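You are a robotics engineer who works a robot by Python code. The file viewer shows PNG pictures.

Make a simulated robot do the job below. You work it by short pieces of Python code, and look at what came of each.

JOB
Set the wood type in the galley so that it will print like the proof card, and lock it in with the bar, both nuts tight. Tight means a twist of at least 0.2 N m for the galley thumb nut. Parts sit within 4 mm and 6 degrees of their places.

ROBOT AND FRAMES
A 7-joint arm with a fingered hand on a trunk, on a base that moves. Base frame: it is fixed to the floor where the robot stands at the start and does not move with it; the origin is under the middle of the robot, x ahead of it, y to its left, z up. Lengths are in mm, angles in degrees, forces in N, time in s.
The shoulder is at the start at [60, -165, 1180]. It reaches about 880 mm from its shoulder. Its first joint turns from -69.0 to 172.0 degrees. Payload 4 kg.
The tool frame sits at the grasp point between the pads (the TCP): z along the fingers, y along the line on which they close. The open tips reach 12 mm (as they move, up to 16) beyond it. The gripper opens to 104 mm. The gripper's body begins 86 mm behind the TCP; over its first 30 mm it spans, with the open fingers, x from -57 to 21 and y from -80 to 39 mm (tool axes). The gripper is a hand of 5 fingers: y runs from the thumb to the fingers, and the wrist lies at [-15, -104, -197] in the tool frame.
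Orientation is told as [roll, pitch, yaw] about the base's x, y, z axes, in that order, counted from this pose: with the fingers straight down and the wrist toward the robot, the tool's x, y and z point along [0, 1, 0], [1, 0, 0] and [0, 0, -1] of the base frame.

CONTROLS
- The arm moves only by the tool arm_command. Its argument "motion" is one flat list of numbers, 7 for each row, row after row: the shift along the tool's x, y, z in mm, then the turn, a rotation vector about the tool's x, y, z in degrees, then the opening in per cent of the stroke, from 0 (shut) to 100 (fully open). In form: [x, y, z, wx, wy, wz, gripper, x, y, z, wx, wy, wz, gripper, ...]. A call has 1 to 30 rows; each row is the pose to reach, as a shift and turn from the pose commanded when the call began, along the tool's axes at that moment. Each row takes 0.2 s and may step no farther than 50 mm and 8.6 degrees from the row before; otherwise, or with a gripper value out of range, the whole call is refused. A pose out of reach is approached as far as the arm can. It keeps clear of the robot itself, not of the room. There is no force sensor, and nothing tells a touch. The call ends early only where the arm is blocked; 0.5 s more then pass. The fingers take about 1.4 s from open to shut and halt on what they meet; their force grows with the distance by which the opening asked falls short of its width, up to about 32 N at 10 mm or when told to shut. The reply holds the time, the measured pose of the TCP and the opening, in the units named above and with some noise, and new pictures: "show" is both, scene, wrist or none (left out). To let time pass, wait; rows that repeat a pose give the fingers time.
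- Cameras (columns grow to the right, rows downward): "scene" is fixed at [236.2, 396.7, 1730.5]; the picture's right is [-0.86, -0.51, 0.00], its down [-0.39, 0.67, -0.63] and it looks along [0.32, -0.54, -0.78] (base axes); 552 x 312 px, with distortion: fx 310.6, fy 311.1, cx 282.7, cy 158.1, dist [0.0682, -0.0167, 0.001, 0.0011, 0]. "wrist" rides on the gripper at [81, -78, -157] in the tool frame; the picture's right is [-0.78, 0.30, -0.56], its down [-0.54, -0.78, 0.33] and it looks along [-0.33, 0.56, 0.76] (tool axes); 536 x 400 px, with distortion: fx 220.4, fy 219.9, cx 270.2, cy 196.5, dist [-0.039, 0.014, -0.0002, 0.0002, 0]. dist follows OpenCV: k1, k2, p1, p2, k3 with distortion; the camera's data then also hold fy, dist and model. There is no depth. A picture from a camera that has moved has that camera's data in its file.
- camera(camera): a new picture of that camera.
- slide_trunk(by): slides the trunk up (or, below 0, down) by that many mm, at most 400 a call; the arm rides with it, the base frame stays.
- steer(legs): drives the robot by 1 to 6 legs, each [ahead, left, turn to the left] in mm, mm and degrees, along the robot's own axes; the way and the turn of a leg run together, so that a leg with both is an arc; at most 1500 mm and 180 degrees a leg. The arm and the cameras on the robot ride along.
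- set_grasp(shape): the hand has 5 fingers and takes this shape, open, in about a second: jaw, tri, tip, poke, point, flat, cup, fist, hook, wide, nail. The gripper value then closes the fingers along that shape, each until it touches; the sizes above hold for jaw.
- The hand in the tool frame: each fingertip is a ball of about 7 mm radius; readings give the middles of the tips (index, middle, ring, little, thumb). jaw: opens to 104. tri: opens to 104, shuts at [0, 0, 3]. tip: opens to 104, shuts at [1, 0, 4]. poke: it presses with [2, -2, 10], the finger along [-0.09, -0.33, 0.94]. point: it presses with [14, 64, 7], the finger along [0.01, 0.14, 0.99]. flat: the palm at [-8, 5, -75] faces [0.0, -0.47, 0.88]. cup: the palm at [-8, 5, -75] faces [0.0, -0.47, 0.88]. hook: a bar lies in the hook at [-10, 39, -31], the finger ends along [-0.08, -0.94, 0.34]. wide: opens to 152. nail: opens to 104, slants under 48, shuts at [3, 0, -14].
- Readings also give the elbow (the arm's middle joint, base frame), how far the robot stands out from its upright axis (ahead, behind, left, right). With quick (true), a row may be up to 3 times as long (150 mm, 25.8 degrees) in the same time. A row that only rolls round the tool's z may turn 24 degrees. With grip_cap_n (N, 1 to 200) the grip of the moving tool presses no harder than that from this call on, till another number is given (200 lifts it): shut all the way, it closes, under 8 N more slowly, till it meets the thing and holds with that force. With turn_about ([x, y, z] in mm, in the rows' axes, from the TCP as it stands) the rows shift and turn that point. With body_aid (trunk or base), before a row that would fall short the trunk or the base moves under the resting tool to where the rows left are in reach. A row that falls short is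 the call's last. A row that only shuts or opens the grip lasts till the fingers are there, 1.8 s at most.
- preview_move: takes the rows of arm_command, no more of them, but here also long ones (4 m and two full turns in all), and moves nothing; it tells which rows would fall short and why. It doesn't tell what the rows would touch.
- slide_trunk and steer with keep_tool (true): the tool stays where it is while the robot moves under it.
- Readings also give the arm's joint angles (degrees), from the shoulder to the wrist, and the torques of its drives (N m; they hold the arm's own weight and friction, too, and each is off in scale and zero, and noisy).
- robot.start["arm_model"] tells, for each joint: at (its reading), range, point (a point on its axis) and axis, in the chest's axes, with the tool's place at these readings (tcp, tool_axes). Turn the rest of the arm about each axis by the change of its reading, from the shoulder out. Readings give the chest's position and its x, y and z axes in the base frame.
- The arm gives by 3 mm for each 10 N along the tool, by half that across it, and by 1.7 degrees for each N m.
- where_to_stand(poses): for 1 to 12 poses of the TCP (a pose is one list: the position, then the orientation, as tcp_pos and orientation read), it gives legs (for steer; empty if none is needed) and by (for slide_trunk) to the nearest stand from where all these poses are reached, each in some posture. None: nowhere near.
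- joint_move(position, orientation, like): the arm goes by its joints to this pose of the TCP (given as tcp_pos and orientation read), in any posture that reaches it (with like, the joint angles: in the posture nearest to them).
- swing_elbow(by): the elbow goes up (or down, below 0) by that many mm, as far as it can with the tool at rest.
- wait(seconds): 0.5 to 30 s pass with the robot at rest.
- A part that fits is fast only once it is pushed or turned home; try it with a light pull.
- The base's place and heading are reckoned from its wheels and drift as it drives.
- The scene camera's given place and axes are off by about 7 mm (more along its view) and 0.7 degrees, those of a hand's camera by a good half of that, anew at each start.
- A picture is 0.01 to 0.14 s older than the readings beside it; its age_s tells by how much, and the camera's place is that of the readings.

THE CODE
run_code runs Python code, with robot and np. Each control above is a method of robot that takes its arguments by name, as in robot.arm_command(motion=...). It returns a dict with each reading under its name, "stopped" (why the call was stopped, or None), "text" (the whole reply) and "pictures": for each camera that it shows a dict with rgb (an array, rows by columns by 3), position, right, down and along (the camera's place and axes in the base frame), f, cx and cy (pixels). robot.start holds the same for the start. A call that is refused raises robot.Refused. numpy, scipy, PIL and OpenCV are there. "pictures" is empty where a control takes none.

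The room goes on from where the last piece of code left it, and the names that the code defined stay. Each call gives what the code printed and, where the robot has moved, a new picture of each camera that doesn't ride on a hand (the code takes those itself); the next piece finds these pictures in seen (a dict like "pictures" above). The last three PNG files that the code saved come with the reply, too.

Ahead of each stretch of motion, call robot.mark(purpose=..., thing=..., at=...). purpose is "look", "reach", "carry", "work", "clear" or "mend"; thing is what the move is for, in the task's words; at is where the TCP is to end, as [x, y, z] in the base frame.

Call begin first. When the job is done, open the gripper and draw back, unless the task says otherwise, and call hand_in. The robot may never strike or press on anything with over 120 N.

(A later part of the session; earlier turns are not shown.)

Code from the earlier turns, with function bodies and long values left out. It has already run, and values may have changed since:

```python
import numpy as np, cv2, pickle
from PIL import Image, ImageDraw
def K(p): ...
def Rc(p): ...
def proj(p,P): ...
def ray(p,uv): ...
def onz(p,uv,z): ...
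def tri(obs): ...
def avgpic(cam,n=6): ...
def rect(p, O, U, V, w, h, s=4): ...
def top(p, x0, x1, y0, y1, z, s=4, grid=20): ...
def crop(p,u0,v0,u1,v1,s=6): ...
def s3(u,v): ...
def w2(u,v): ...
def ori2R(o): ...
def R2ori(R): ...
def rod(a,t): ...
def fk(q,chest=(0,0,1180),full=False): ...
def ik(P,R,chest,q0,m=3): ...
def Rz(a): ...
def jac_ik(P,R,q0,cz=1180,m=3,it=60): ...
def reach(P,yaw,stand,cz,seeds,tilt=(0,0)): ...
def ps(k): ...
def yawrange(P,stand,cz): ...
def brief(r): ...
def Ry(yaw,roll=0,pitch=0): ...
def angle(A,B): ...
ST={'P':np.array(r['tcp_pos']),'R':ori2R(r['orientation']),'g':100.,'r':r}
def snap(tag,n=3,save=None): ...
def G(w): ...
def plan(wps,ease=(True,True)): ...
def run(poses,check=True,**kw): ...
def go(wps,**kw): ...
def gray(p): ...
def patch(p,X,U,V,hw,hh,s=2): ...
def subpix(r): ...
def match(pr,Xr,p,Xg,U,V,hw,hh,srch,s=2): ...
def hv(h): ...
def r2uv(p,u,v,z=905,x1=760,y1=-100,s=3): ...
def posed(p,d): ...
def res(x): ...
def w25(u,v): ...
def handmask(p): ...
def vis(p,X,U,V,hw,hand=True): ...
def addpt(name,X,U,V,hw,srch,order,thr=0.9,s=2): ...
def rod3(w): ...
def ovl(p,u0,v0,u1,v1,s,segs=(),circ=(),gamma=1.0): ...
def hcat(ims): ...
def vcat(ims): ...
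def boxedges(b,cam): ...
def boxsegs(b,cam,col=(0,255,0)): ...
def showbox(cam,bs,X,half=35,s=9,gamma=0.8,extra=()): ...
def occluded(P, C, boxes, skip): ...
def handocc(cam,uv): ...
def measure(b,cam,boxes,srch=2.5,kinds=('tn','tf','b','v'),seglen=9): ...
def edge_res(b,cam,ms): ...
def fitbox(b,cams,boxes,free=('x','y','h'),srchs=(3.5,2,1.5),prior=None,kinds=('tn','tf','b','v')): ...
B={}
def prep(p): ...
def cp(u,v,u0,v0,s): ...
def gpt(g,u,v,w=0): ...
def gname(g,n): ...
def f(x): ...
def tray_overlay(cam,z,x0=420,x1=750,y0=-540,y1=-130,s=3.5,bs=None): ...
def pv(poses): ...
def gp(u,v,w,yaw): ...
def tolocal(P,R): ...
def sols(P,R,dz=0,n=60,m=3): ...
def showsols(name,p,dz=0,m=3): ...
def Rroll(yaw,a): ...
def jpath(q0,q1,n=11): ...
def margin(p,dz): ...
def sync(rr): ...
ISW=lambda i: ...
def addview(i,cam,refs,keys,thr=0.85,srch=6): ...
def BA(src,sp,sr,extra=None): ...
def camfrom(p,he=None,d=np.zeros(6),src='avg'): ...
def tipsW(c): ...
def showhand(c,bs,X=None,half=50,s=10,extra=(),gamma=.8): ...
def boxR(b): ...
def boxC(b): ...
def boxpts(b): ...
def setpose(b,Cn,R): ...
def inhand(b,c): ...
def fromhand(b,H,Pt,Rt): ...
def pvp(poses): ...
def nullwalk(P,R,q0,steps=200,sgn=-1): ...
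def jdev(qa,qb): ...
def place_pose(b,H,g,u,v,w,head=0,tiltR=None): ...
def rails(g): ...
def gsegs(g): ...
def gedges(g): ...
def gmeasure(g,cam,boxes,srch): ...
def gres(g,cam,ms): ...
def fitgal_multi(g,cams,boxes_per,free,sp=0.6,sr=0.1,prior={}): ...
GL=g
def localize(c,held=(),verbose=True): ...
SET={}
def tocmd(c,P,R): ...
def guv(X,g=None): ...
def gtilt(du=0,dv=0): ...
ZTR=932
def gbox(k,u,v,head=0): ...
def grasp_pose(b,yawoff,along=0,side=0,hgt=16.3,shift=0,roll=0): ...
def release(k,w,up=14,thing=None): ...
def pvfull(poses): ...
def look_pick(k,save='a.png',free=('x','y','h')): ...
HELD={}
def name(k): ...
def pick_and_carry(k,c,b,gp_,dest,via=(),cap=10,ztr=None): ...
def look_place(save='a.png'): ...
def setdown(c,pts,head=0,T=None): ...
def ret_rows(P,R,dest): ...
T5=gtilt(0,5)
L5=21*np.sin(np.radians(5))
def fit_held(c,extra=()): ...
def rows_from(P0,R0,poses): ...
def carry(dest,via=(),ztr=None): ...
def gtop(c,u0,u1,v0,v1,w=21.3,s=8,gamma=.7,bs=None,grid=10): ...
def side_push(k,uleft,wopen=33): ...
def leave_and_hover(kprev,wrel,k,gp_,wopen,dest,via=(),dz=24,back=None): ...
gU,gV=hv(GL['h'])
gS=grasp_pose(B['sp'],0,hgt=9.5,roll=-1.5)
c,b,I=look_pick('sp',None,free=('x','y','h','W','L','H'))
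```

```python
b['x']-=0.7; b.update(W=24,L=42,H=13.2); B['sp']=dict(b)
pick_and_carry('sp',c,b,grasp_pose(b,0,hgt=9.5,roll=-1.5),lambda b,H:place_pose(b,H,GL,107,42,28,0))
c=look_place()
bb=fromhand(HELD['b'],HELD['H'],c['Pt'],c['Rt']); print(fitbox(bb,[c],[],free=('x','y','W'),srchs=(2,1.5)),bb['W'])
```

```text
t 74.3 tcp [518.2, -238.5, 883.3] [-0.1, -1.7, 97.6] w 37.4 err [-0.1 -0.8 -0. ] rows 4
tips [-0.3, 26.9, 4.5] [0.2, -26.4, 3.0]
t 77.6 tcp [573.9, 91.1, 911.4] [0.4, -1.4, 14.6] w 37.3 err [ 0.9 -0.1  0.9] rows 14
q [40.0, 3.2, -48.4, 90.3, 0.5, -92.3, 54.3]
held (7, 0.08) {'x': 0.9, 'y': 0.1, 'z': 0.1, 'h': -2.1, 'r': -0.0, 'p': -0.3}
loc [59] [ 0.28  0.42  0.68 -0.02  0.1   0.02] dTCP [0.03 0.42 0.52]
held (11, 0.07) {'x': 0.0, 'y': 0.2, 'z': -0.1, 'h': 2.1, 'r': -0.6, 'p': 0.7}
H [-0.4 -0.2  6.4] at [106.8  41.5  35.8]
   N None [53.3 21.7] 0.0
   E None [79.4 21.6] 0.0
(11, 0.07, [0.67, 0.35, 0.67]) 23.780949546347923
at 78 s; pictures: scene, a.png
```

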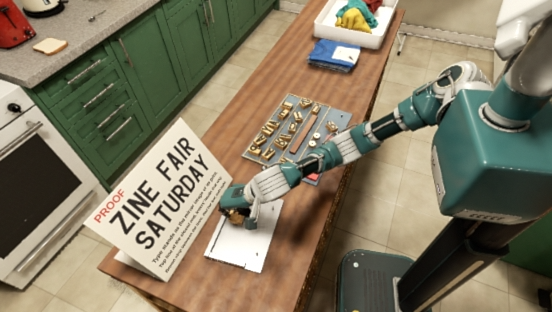

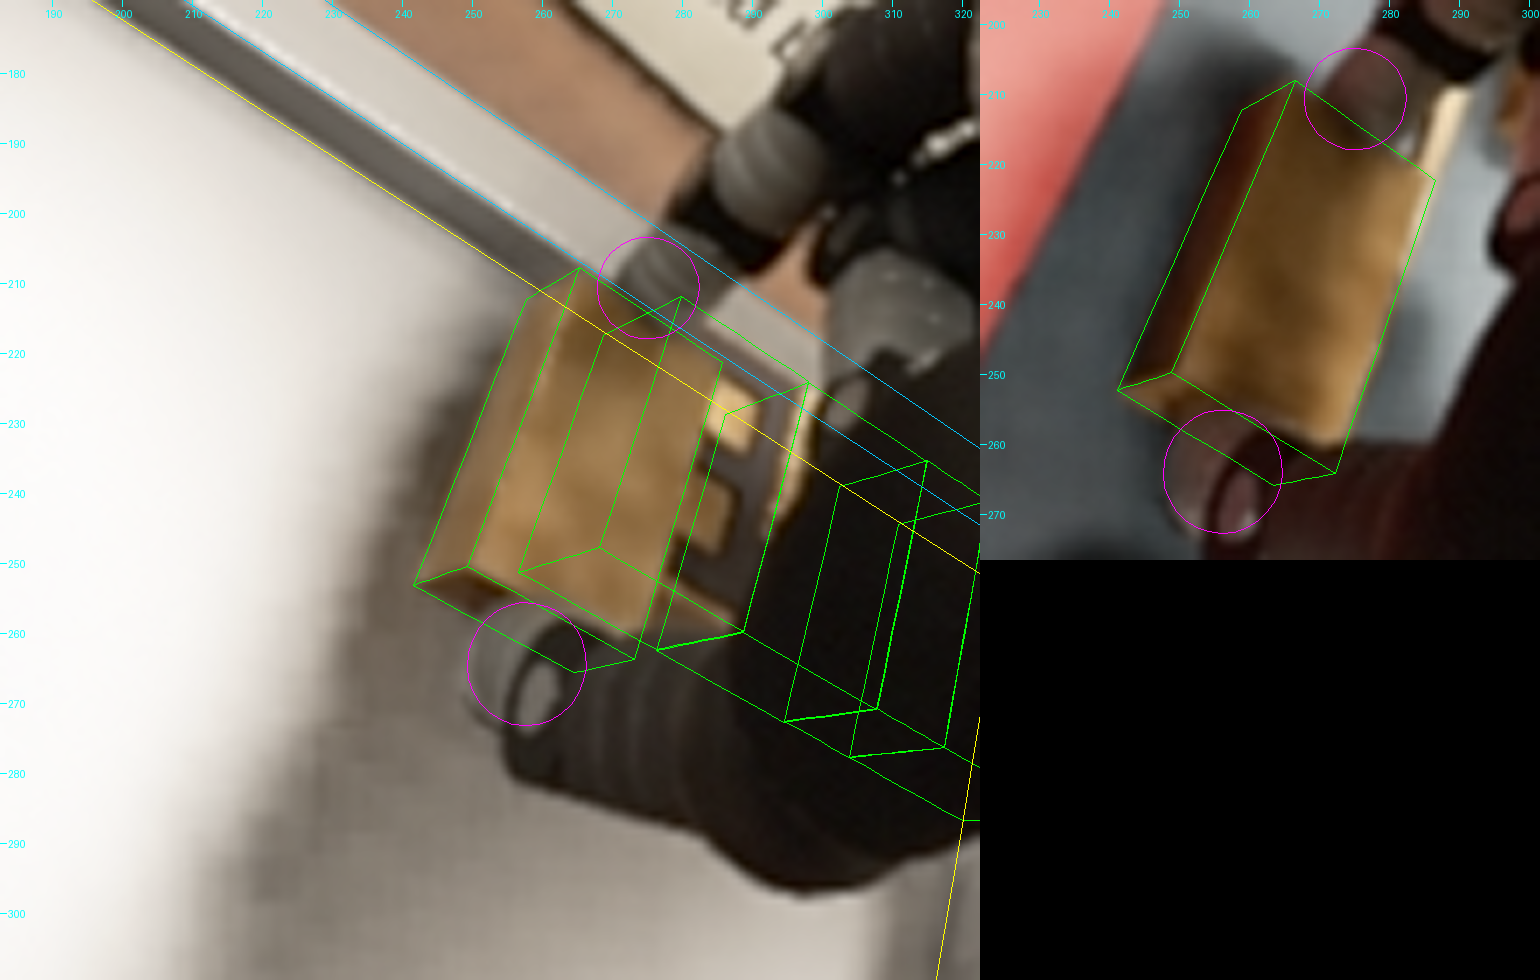

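```python
def fwd_push(k,u,vend,wopen,roll,hth,over=1.0):
    """released from an end grip; the thumb pushes it up till its foot is at vend"""
    robot.mark(purpose='clear',thing=name(k),at=list(ST['P']))
    rr=run([(ST['P'],ST['R'],G(wopen))]); V=snap('rel'+k,n=2); c=camfrom(V); b=dict(SET[k]); c=localize(c,[])
    o=fitbox(b,[c],[x for j,x in SET.items() if j!=k],srchs=(2,1.5),prior={'x':1,'y':1,'h':2}); print(o,guv(boxC(b)).round(1),round((b['h']-GL['h']+90)%180-90,1))
    th=np.array([0,c['tips'][4][1],2.8]); X0=guv(c['Pt']+c['Rt']@th); print('thumb',X0.round(1),c['tips'][0],c['tips'][4])
    R=Ry(GL['h'])@rod3([roll,0,0]); ve=vend+6.8-over
    w=[tocmd(c,gpt(GL,u,v,hth)-R@th,R) for v in (X0[1],ve+3,ve)]
    robot.mark(purpose='work',thing=name(k),at=list(w[-1][0]))
    rr=go([(*w[0],ST['g'],45,0),(*w[1],ST['g'],9,1),(*w[2],ST['g'],3,0)])
    V=snap('push'+k,n=2); c=camfrom(V); HELD.clear(); return c
c3,b2=setdown(c,[(107,42,6,16,3),(106.5,42,0.3,6,1),(104.5,42,0.0,3,0)])
SET['sp']=gbox('sp',104.8,42)
c=fwd_push('sp',105,42.2,49,-14,10)
SET['sp']=gbox('sp',104.8,21.3); c=localize(c); b=dict(SET['sp'])
o=fitbox(b,[c],[],srchs=(3,2,1.5),prior={'x':2,'y':2,'h':3}); print(o,guv(boxC(b)).round(1),round((b['h']-GL['h']+90)%180-90,1),[guv(t).round(1) for t in tipsW(c)])
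hcat([showhand(c,[b],extra=gsegs(GL),gamma=.6,s=7,half=55),gtop(c,40,160,-20,70,13.2,6,.6)]).save('a.png')
```

```text
t 78.6 tcp [572.8, 89.5, 883.3] [0.5, -2.1, 15.3] w 37.3 err [-0.2  0.7  2. ] rows 4
loc [53] [ 0.37  0.67 -0.17  0.05  0.06  0.09] dTCP [ 0.3   0.96 -0.32]
held (10, 0.04) {'x': -0.2, 'y': -0.2, 'z': -0.0, 'h': 0.5, 'r': 0.7, 'p': 0.2}
set sp [106.   43.    0.7] yaw 1.1 tips [array([106.3,  15.8,  10.2]), array([104.9,  68.9,   9.8])]
t 80.2 tcp [573.4, 88.7, 883.2] [0.2, -2.0, 15.2] w 48.4 err [ 0.4 -0.1  1.9] rows 1
loc [52] [-0.3   0.88 -0.2   0.16  0.1   0.14] dTCP [-0.44  1.53 -0.52]
(11, 0.07, [0.2, 0.22, 1.03]) [104.8  41.7   6.6] 0.7
thumb [105.   75.1   8. ] [-0.9 30.9  3.9] [ -0.1 -32.4   3.2]
t 82.0 tcp [597.0, 95.6, 889.8] [0.1, -14.0, 14.2] w 50.2 err [-0.8  0.5 -0.1] rows 7
loc [40] [ 0.38  0.14 -0.23  0.15  0.06  0.05] dTCP [ 0.27  0.6  -0.51]
(14, 0.1, [0.25, 0.13, 0.58]) [104.9  21.2   6.6] 0.2 [array([103.6, -13.9,  24. ]), array([104.9,  49.5,   9.1])]
at 82 s; pictures: scene, a.png
```

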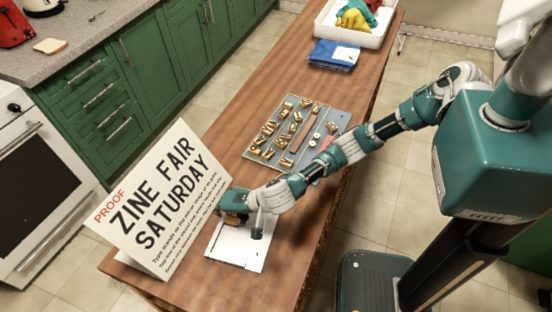

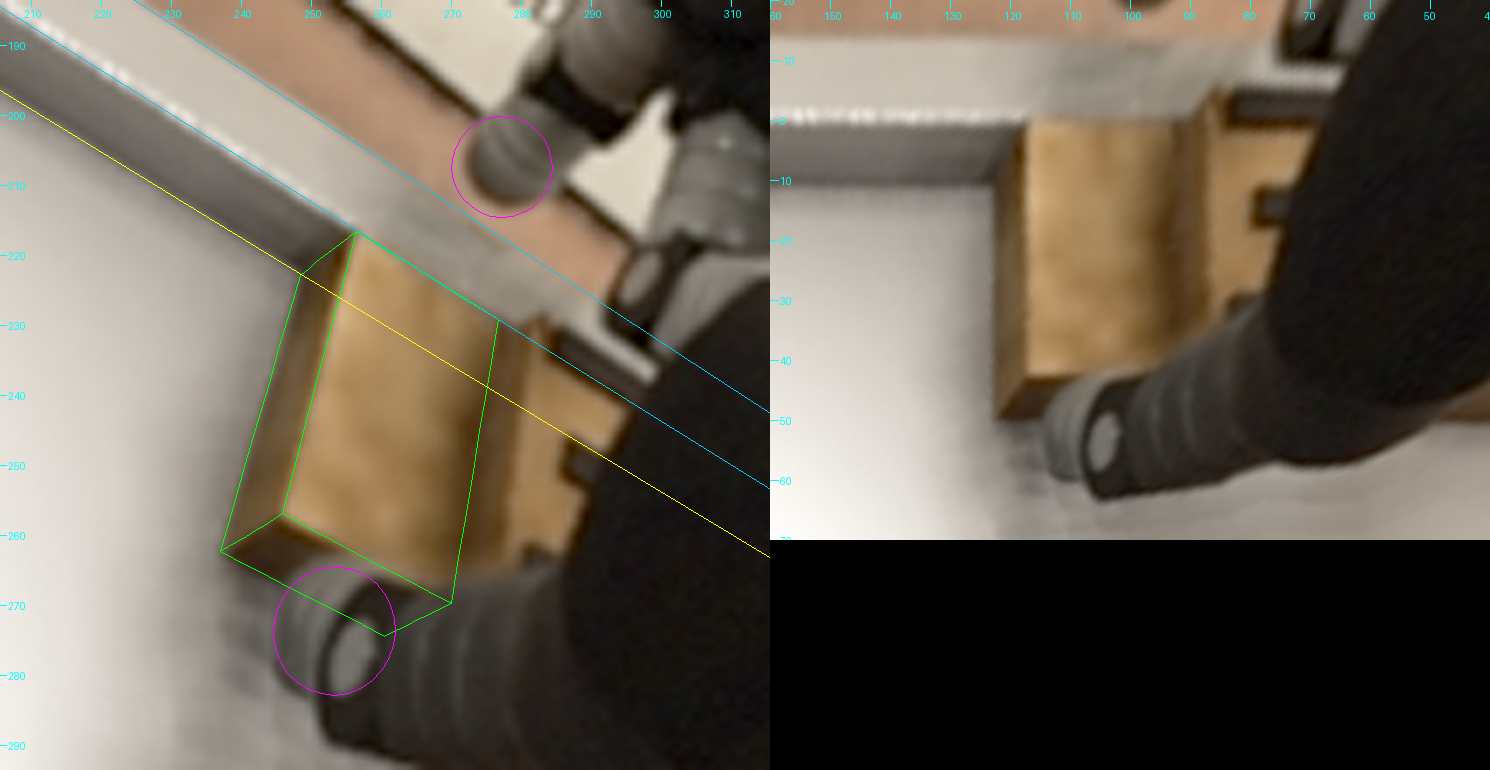

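```python
SET['sp']=gbox('sp',104.7,21.2)
B['F'].update(h=89.5,x=693.5)
gF=grasp_pose(B['F'],90,hgt=16)
leave_and_hover(None,49,'F',gF,33,(gpt(GL,130,21),104.8),back=-gU*3)
c,b,I=look_pick('F')
```

```text
t 87.4 tcp [693.1, -380.1, 912.4] [0.1, 0.0, 179.7] w 33.1 err [ 0.5 -0.4 -0.9] rows 24
q [73.2, 44.2, -81.3, 39.6, 95.8, -113.9, -161.3] [485.4, -435.3, 1178.7] [0.5, 22.9, 3.3] [-0.1, -24.0, 3.4]
F (19, 0.13, [0.22, 0.18, 1.02]) {'x': (694.4, 0.9), 'y': (-379.2, 0.8), 'h': (86.4, -3.1)}
at 87 s; pictures: scene, a.png
```

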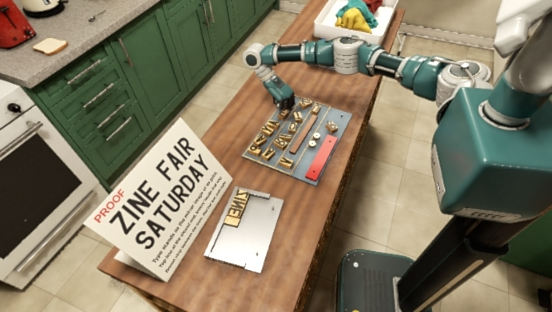

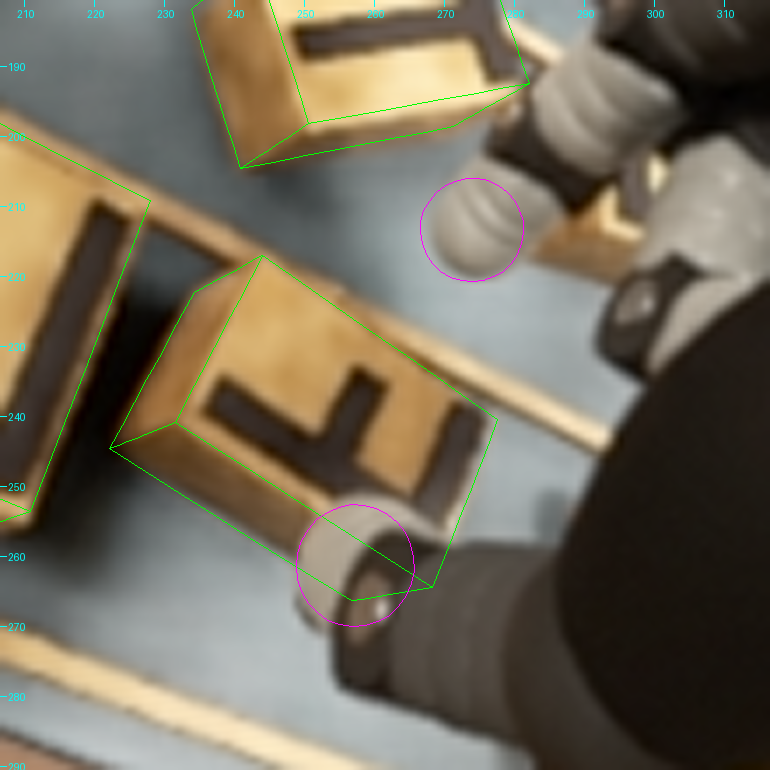

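```python
T7=gtilt(7,0); L7=13*np.sin(np.radians(7))
pick_and_carry('F',c,b,grasp_pose(b,90,hgt=16.3),lambda b,H:place_pose(b,H,GL,133,24,28,0,T7))
c=look_place()
```

```text
t 90.5 tcp [694.0, -378.1, 889.9] [0.0, -0.1, 176.3] w 18.7 err [ 1.1  0.3 -0.3] rows 4
tips [-0.1, 15.7, 4.4] [-0.5, -19.3, 3.6]
t 94.6 tcp [583.5, 122.5, 917.4] [0.2, 6.9, 104.9] w 18.7 err [ 0.2 -1.3  0.2] rows 15
q [73.0, 11.2, -81.2, 60.8, 91.3, -62.2, -39.3]
held (12, 0.11) {'x': 0.6, 'y': 0.3, 'z': -0.0, 'h': 0.3, 'r': 0.6, 'p': -1.7}
loc [42] [-0.5   1.2   0.29 -0.26 -0.    0.01] dTCP [-0.51  0.48 -0.05]
held (10, 0.02) {'x': -0.0, 'y': -0.4, 'z': -0.0, 'h': -0.5, 'r': 0.1, 'p': -0.0}
H [ 0.1 -1.2  9.3] at [133.1  24.3  39. ]
   E (11, 0.04, [0.17, 0.2, 0.91]) [80.6 22.2] 0.0
   sp (8, 0.05, [0.16, 0.31, 1.16]) [105.8  22.8] -0.4
at 95 s; pictures: scene, a.png
```

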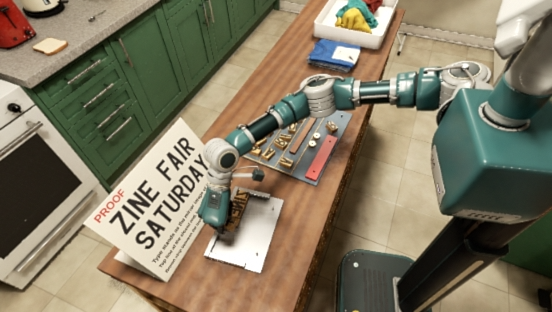

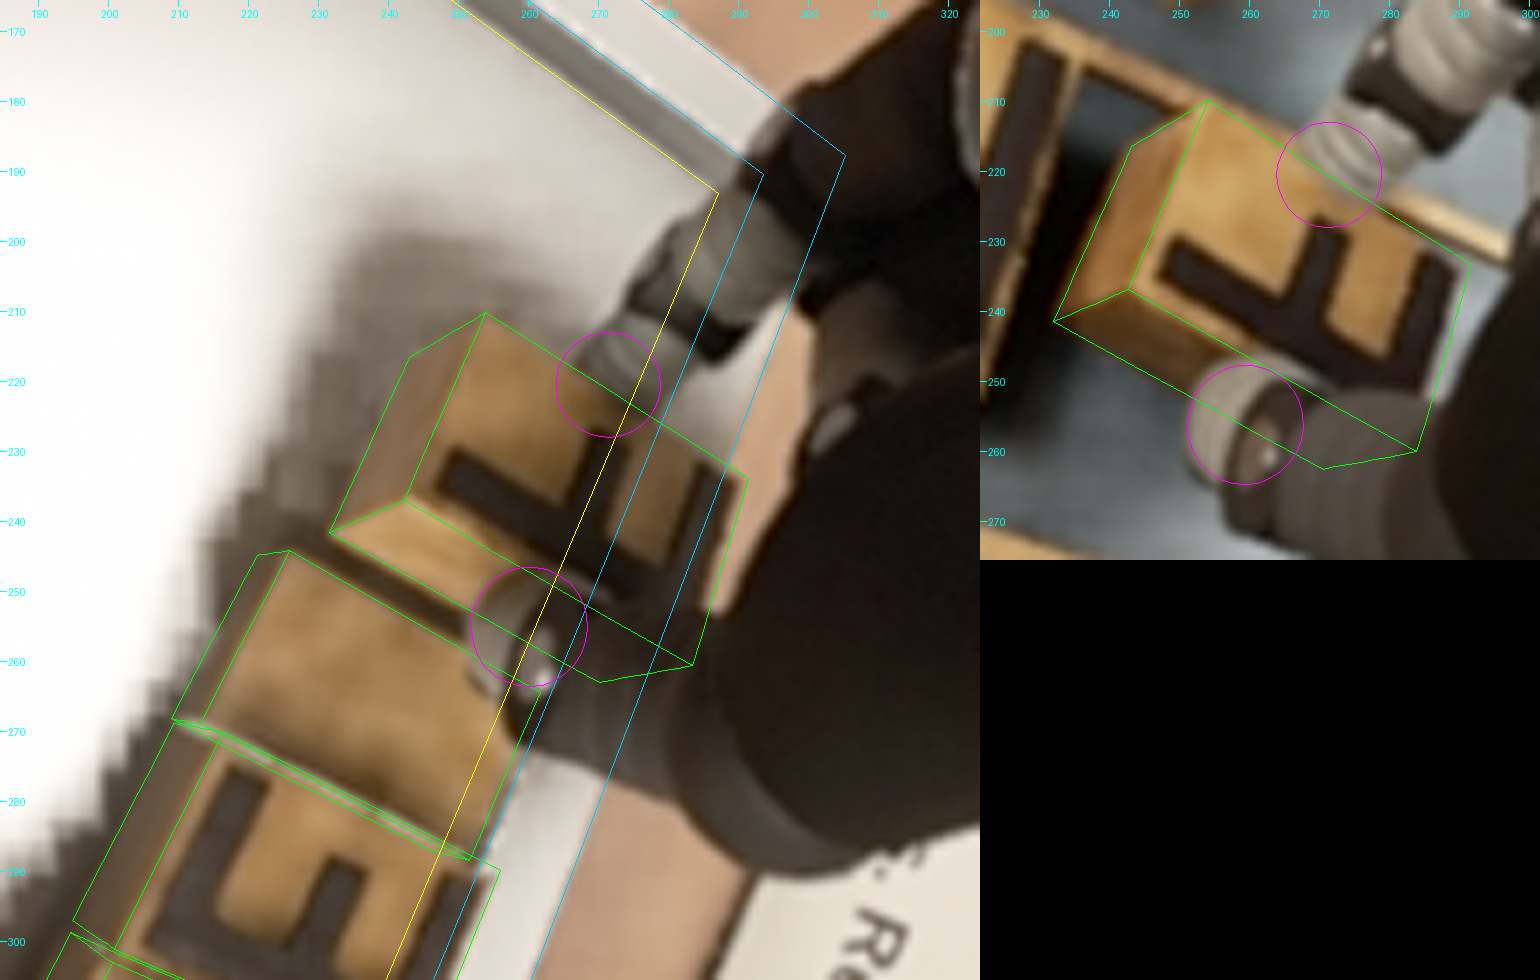

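```python
c3,b2=setdown(c,[(133.5,23.5,L7+1.0,14,4),(130.0,20.8,L7+.4,3,0)],0,T7)
Iset=showhand(c3,[b2],extra=gsegs(GL),gamma=.6,s=7,half=55)
SET['E']=gbox('E',79.4,21.6); SET['sp']=gbox('sp',104.6,21.4); SET['F']=gbox('F',129.7,21.5)
def endgrip(b,**kw): return grasp_pose(b,0,**{**dict(hgt=16.5,roll=-2),**kw})
leave_and_hover('F',32,'A3',endgrip(B['A3']),49,(gpt(GL,156,21),14.8))
c,b,I=look_pick('A3',None); hcat([Iset,I]).save('a.png')
```

```text
t 95.6 tcp [587.4, 123.0, 892.2] [1.5, 7.7, 105.1] w 18.7 err [ 0.1 -0.1  1.6] rows 3
loc [36] [-0.6  -0.02 -0.09 -0.02  0.12 -0.04] dTCP [-0.91 -0.12 -0.24]
held (10, 0.11) {'x': -0.1, 'y': -0.5, 'z': 0.0, 'h': 0.2, 'r': 0.1, 'p': 0.4}
set F [128.9  21.2   2.5] yaw 0.2 tips [array([148. ,  20.7,  15.6]), array([114.3,  20.4,  22.1])]
t 97.2 tcp [589.1, 122.9, 890.9] [1.3, 7.6, 105.1] w 31.2 err [ 1.8 -0.2  0.3] rows 1
t 99.7 tcp [635.1, -178.9, 912.1] [0.2, -2.1, 83.4] w 46.8 err [ 0.3 -0.7 -1.7] rows 10
q [59.3, 61.1, -72.2, 93.6, 99.4, -49.3, -40.7] [429.2, -530.9, 1160.9] [0.4, 31.4, 4.2] [0.1, -32.4, 3.2]
A3 (14, 0.12, [0.26, 0.36, 0.76]) {'x': (634.9, 0.4), 'y': (-178.3, 0.6), 'h': (83.6, 0.1)}
at 100 s; pictures: scene, a.png
```

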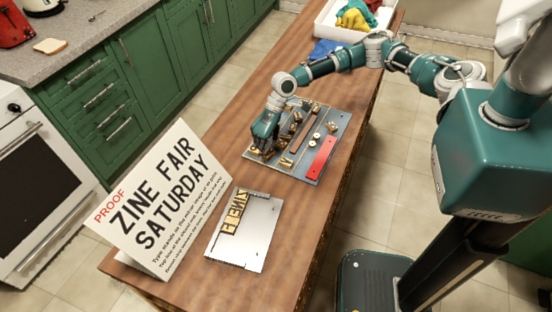

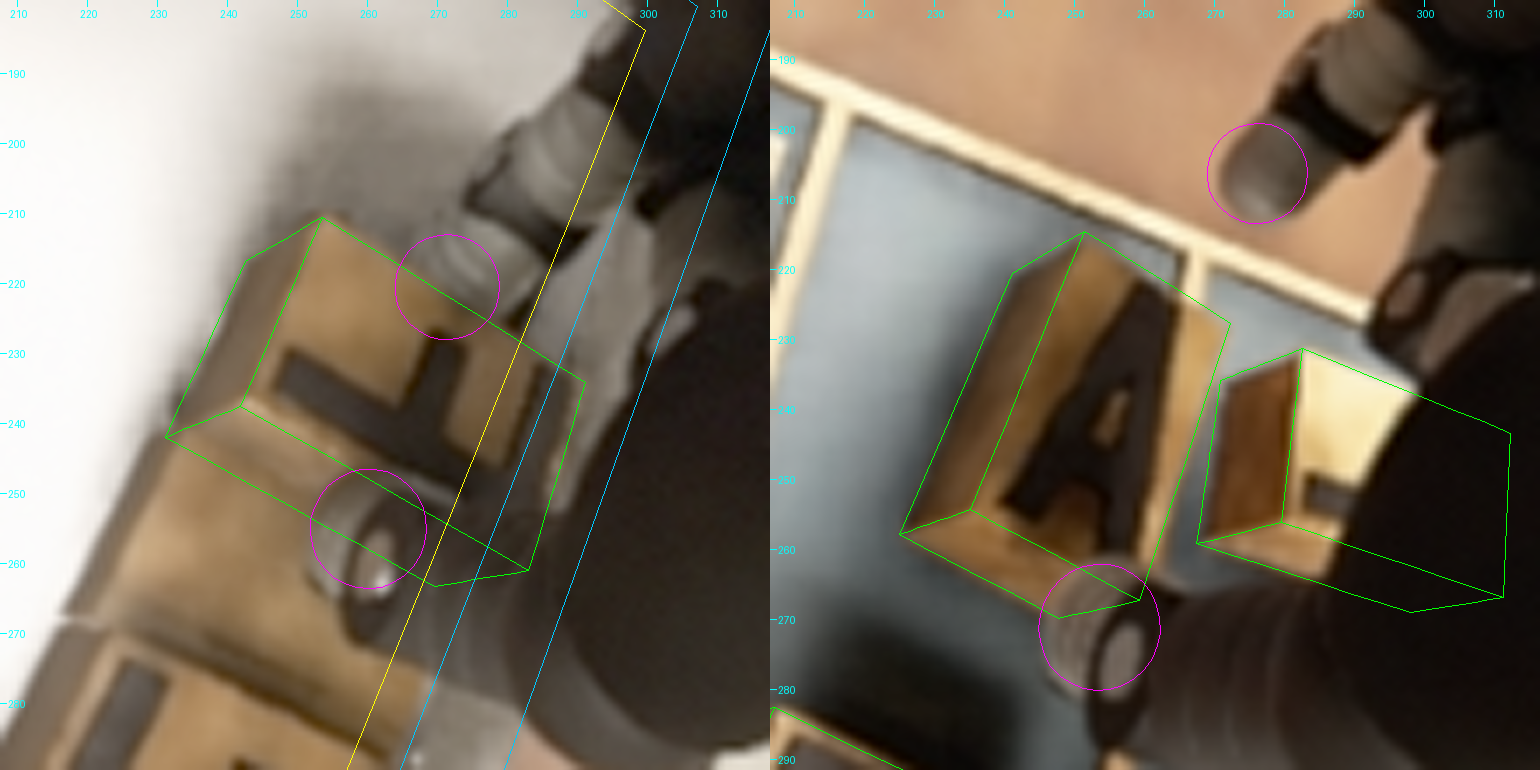

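```python
cg_=localize(c); gtop(cg_,-20,230,-20,70,21.3,5,.7).save('b.png')
pick_and_carry('A3',c,b,endgrip(b),lambda b,H:place_pose(b,H,GL,159.5,24,28,0,T5))
c=look_place()
```

```text
loc [61] [ 0.13 -0.44  0.51 -0.12  0.08 -0.03] dTCP [-0.05 -0.79  0.24]
t 101.6 tcp [635.3, -177.0, 890.8] [0.1, -1.9, 83.5] w 36.0 err [0.2 0.6 0.2] rows 4
tips [-0.3, 24.5, 3.7] [0.1, -28.5, 3.6]
t 104.5 tcp [573.9, 146.8, 917.5] [0.0, -6.9, 14.8] w 34.9 err [-1.2  0.7  0.1] rows 12
q [61.5, 5.4, -78.1, 81.7, 17.3, -85.5, 79.7]
held (5, 0.07) {'x': 0.5, 'y': -1.0, 'z': -0.0, 'h': 0.4, 'r': -0.1, 'p': -0.2}
loc [34] [ 0.36  0.67 -0.26 -0.05 -0.03 -0.04] dTCP [ 0.4   0.45 -0.15]
held (11, 0.04) {'x': -0.3, 'y': -0.4, 'z': -0.1, 'h': -1.4, 'r': -0.3, 'p': 0.1}
H [-0.6 -1.6  9.4] at [159.9  26.7  38.2]
   sp None [104.6  21.4] 0.0
   F None [129.7  21.5] 0.0
at 105 s; pictures: scene, b.png, a.png
```

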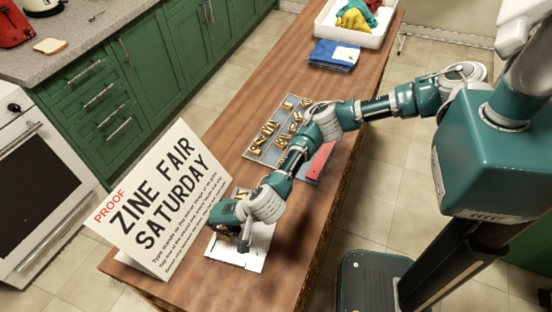

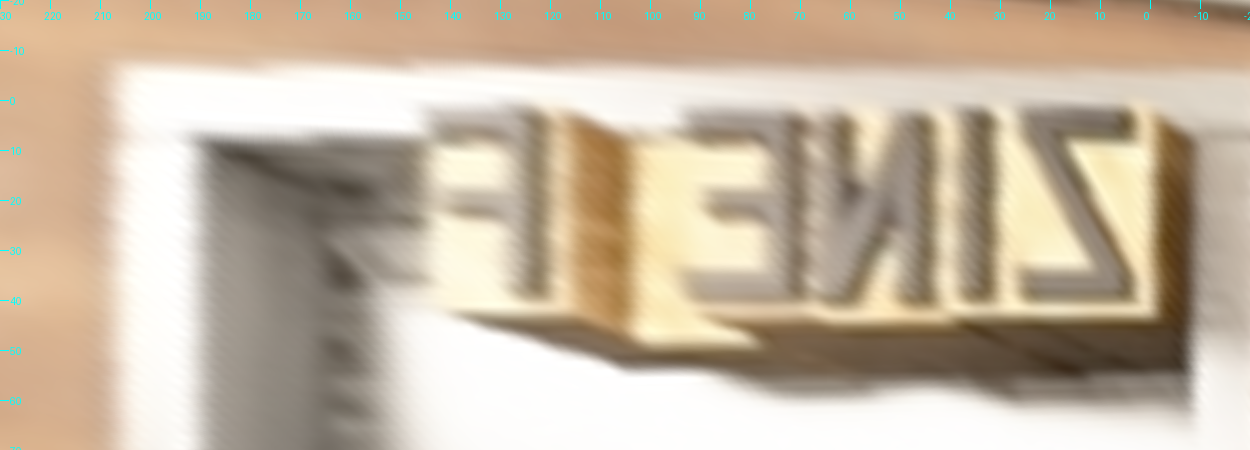

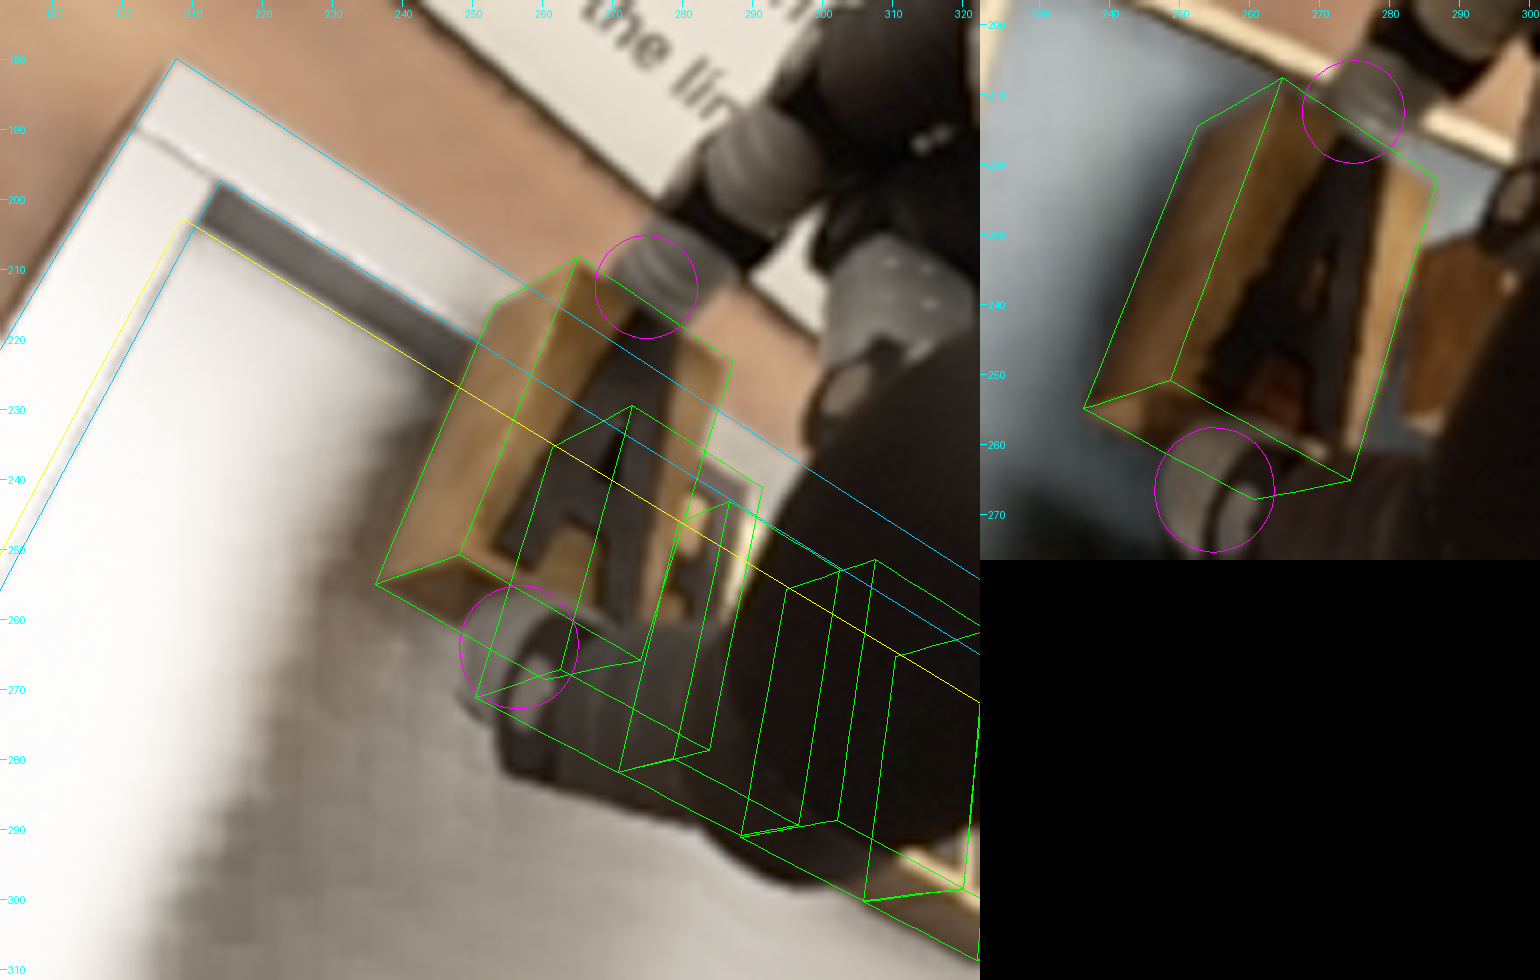

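```python
def set_end(c,u,v,du=3.6,over=0.9):
    c3,b2=setdown(c,[(u+du,v+2.2,L5+1.0,14,4),(u-over,v-0.6,L5+.3,3,0)],0,T5)
    SET[HELD['k']]=gbox(HELD['k'],u,v+.4)
    return showhand(c3,[b2],extra=gsegs(GL),gamma=.6,s=7,half=55)
Iset=set_end(c,155.7,21)
leave_and_hover('A3',48,'I1',endgrip(B['I1']),49,(gpt(GL,176,21),14.8))
c,b,I=look_pick('I1',None); hcat([Iset,I]).save('a.png')
```

```text
t 105.6 tcp [579.0, 143.7, 891.6] [0.8, -7.2, 15.8] w 34.5 err [-2.7  1.2 -0.3] rows 4
loc [32] [ 0.06  1.37  0.54 -0.06 -0.02 -0.06] dTCP [0.06 1.09 0.63]
held (13, 0.04) {'x': -0.2, 'y': 0.2, 'z': -0.1, 'h': 0.5, 'r': -1.2, 'p': 0.8}
set A3 [156.4  21.8   2.5] yaw 0.5 tips [array([156.9,  -2.6,  22.2]), array([154.7,  49.6,  16.4])]
t 107.2 tcp [581.6, 142.7, 892.9] [0.7, -7.1, 15.7] w 47.2 err [-0.1  0.2  1. ] rows 1
t 110.3 tcp [624.1, -276.8, 912.4] [-0.1, -2.1, 16.5] w 47.2 err [-1.1  0.6 -1.4] rows 13
q [47.4, 75.7, -68.6, 118.6, 36.0, -54.8, 63.5] [367.0, -593.0, 1183.4] [0.1, 31.4, 3.0] [0.0, -32.5, 2.7]
I1 (23, 0.1, [0.21, 0.11, 0.51]) {'x': (623.8, -0.6), 'y': (-277.7, -0.4), 'h': (16.8, 0.2)}
at 110 s; pictures: scene, a.png
```

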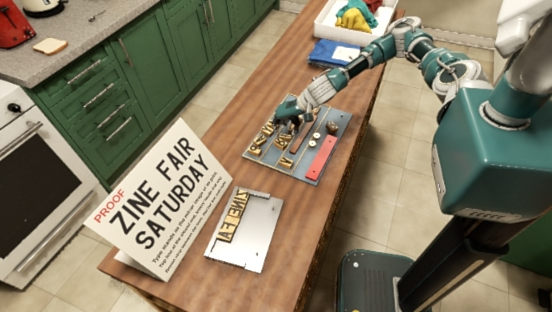

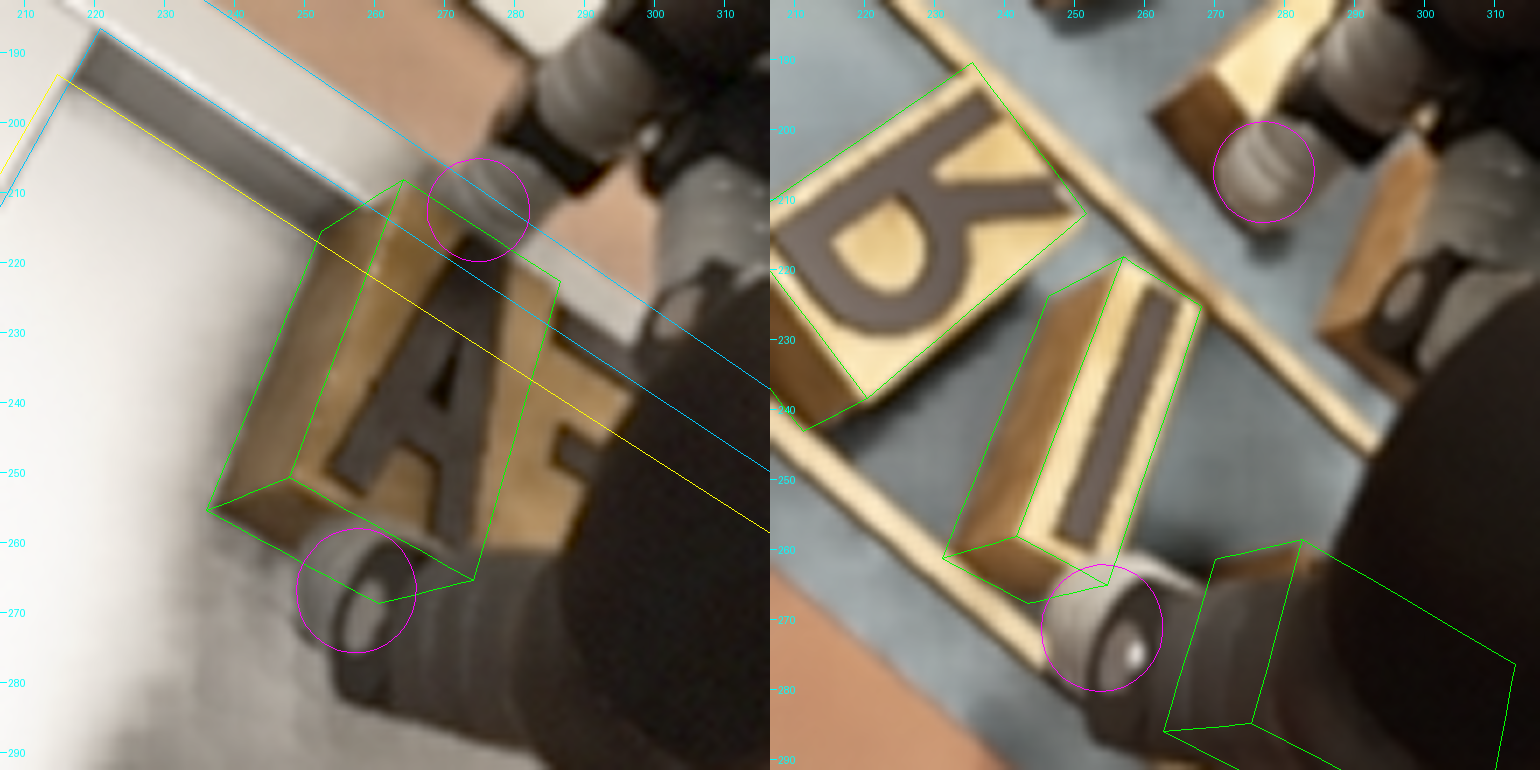

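```python
pick_and_carry('I1',c,b,endgrip(b),lambda b,H:place_pose(b,H,GL,179.5,24,28,0,T5))
c=look_place()
```

```text
t 112.7 tcp [625.7, -279.0, 889.6] [0.2, -2.0, 17.0] w 35.0 err [-0.2 -0.7 -1.2] rows 4
tips [-0.1, 24.4, 4.5] [0.0, -27.1, 2.8]
t 115.8 tcp [570.4, 164.8, 918.5] [-0.1, -6.9, 14.8] w 34.8 err [ 0.4 -0.6  1.1] rows 13
q [61.8, 2.1, -77.7, 78.2, 16.9, -85.4, 79.3]
held (16, 0.06) {'x': -1.3, 'y': 0.4, 'z': -0.2, 'h': 0.1, 'r': -0.1, 'p': 0.6}
loc [33] [-0.5   0.15  0.06  0.11  0.03 -0.1 ] dTCP [-0.67  0.23 -0.1 ]
held (14, 0.09) {'x': -0.3, 'y': 0.4, 'z': -0.1, 'h': -1.0, 'r': -2.2, 'p': -0.1}
H [ 1.5 -1.5  9.6] at [180.4  26.5  39.5]
   F None [129.7  21.5] 0.0
   A3 None [155.7  21.4] 0.0
at 116 s; pictures: scene, a.png
```

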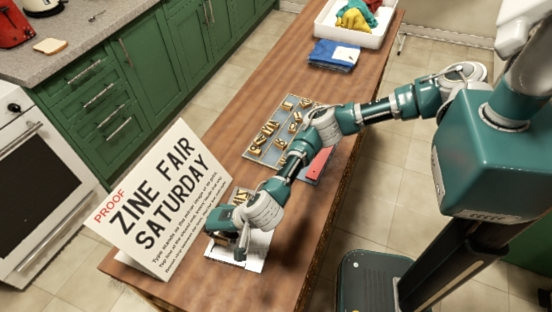

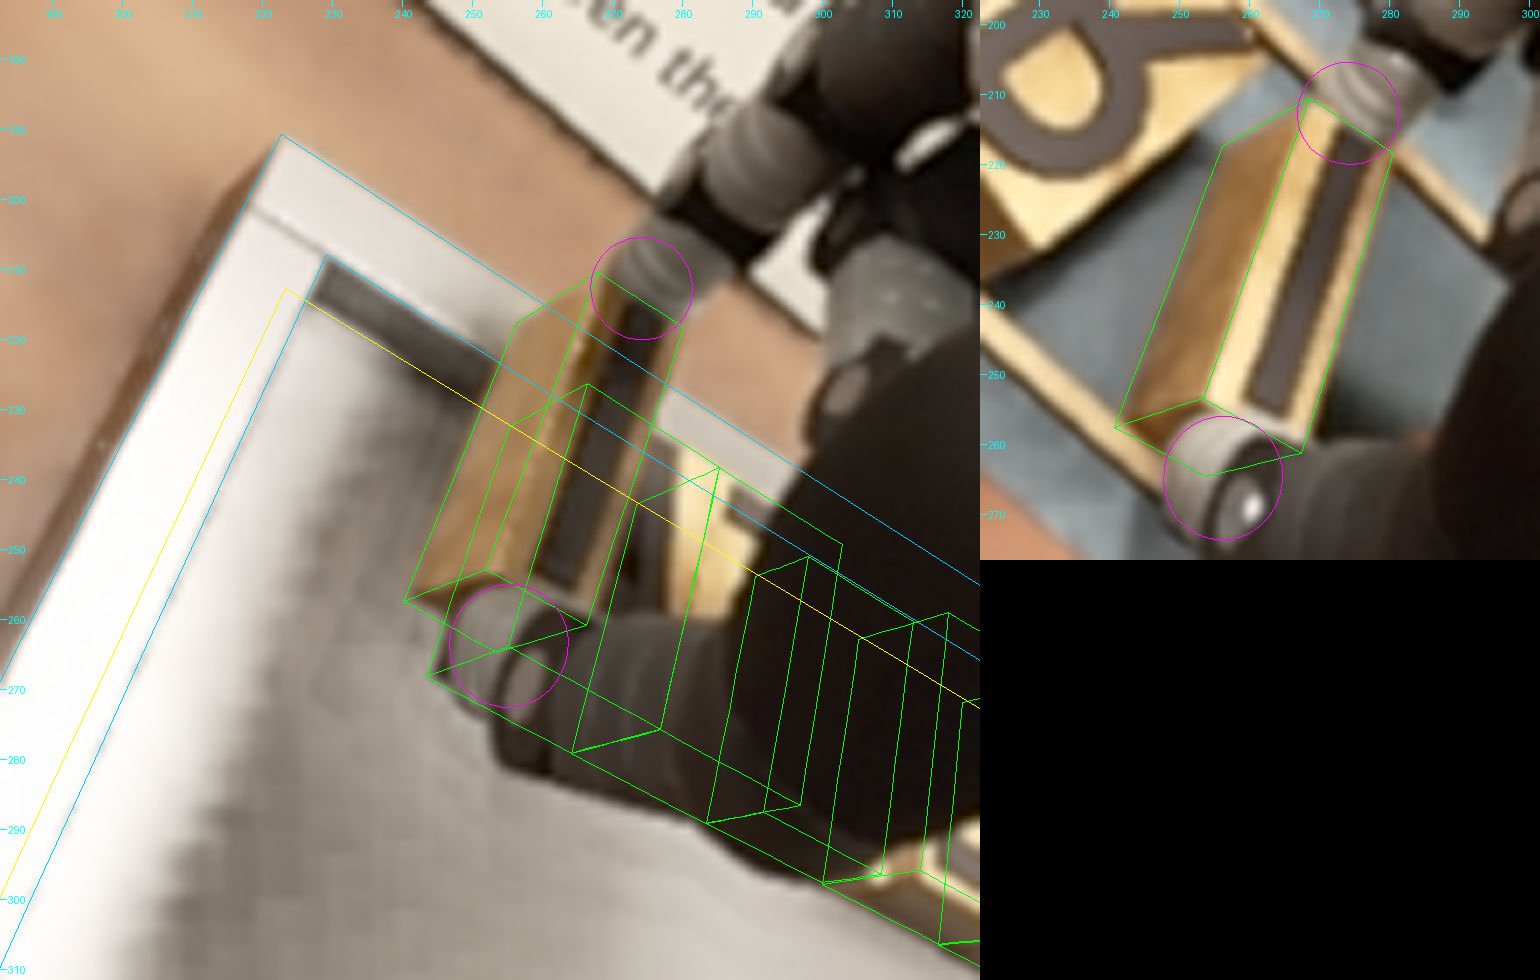

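```python
def fit_held(c,extra=()):
    b=fromhand(HELD['b'],HELD['H'],c['Pt'],c['Rt']); b0=dict(b)
    o=fitbox(b,[c],list(extra),free=('x','y','z','h','r','p'),srchs=(3,2,1.5),prior={'x':1.5,'y':1.5,'z':.6,'h':1.3,'r':.6,'p':.5})
    print('held',o and o[:2],{a:round(float(b[a]-b0[a]),1) for a in 'xyzhrp'})
    return b
bb=fromhand(HELD['b'],HELD['H'],c['Pt'],c['Rt']); bb['r']+=1.6; bb['h']+=0.4; HELD['H']=inhand(bb,c); bb=fit_held(c); HELD['H']=inhand(bb,c)
Iset=set_end(c,175.7,21,over=1.3)
P0,R0=ST['P'].copy(),ST['R'].copy()
robot.mark(purpose='clear',thing=name('I1'),at=list(P0))
run([(P0,R0,G(49))]); HELD.clear()
V=snap('relI1'); cr=localize(camfrom(V))
hcat([Iset,gtop(cr,140,235,-20,70,21.3,8,.8),]).save('a.png'); gtop(cr,140,235,-20,70,13.1,8,1.5).save('b.png')
b=dict(SET['I1']); print(fitbox(b,[cr],[SET['A3']],srchs=(2,1.5),prior={'x':2,'y':2,'h':3}),guv(boxC(b)).round(1),round((b['h']-GL['h']+90)%180-90,1))
```

```text
held (14, 0.06) {'x': 0.1, 'y': -0.1, 'z': -0.0, 'h': -0.5, 'r': -0.5, 'p': -0.0}
t 116.9 tcp [574.7, 161.4, 892.4] [1.2, -7.4, 15.8] w 34.8 err [-1.8  0.6  1.8] rows 4
loc [29] [ 0.5   1.54 -0.01  0.06 -0.04 -0.14] dTCP [0.49 1.42 0.02]
held (7, 0.14) {'x': 0.5, 'y': 0.3, 'z': 0.1, 'h': 0.7, 'r': -0.0, 'p': 0.0}
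set I1 [176.7  20.8   2.6] yaw 0.6 tips [array([175.2,  -2.7,  21.4]), array([176. ,  49.6,  15.4])]
t 118.5 tcp [576.5, 159.8, 890.4] [1.2, -7.4, 15.6] w 49.5 err [ 0.  -1.  -0.2] rows 1
loc [30] [-0.14  1.09 -0.34  0.04  0.   -0.22] dTCP [-0.32  0.77 -0.38]
(5, 0.08, [0.62, 1.02, 3.97]) [177.   21.5  10.6] 2.4
at 118 s; pictures: scene, a.png, b.png
```

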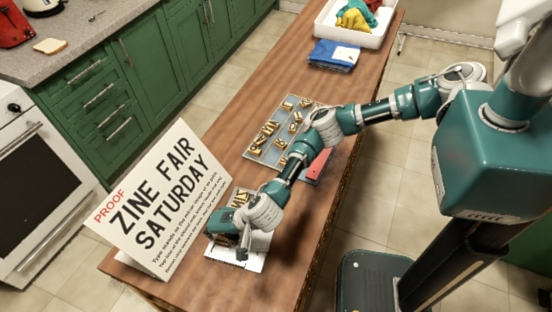

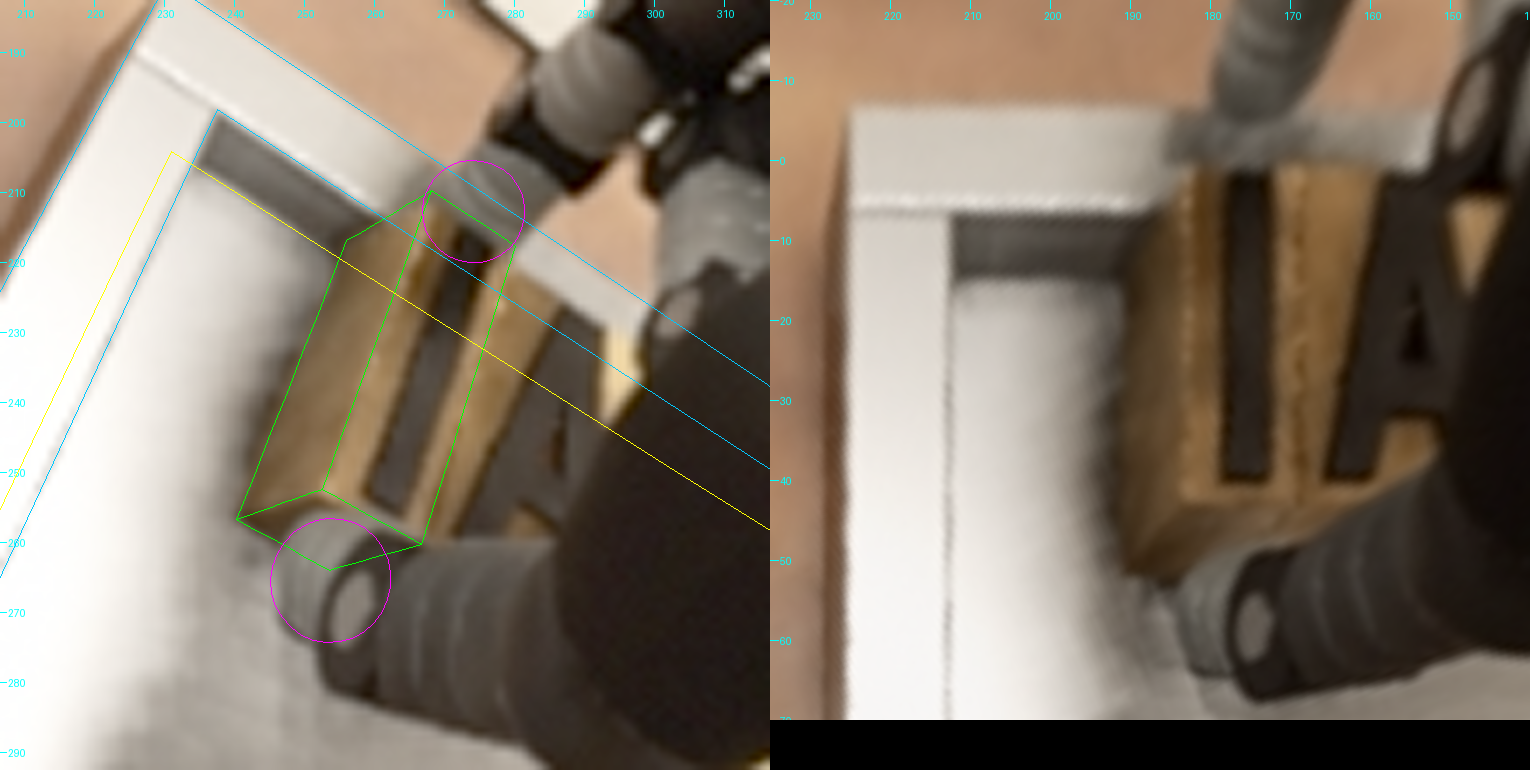

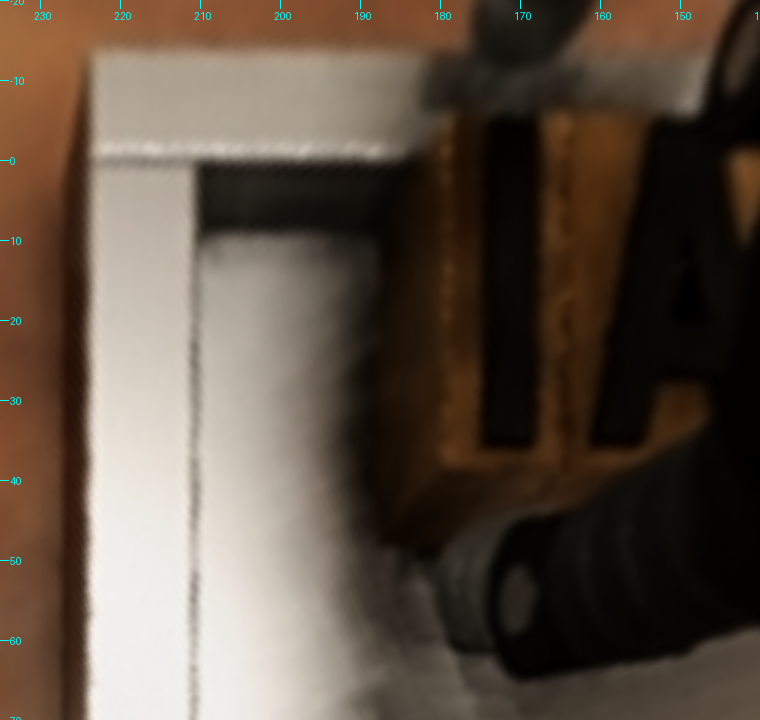

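```python
SET['I1']=gbox('I1',176,21.4)
leave_and_hover(None,48,'R1',endgrip(B['R1']),49,(gpt(GL,196,21),14.8))
c,b,I=look_pick('R1')
```

```text
t 123.5 tcp [622.4, -241.5, 912.3] [-0.1, -2.1, 172.8] w 49.5 err [ 0.1 -0.4 -1.5] rows 23
q [69.5, 43.9, -78.1, 64.8, 107.6, -106.7, -128.4] [483.6, -440.5, 1159.9] [-0.6, 31.3, 3.7] [0.1, -32.4, 2.9]
R1 (21, 0.1, [0.24, 0.16, 0.66]) {'x': (623.7, 0.6), 'y': (-241.6, -0.1), 'h': (171.8, -1.0)}
at 124 s; pictures: scene, a.png
```

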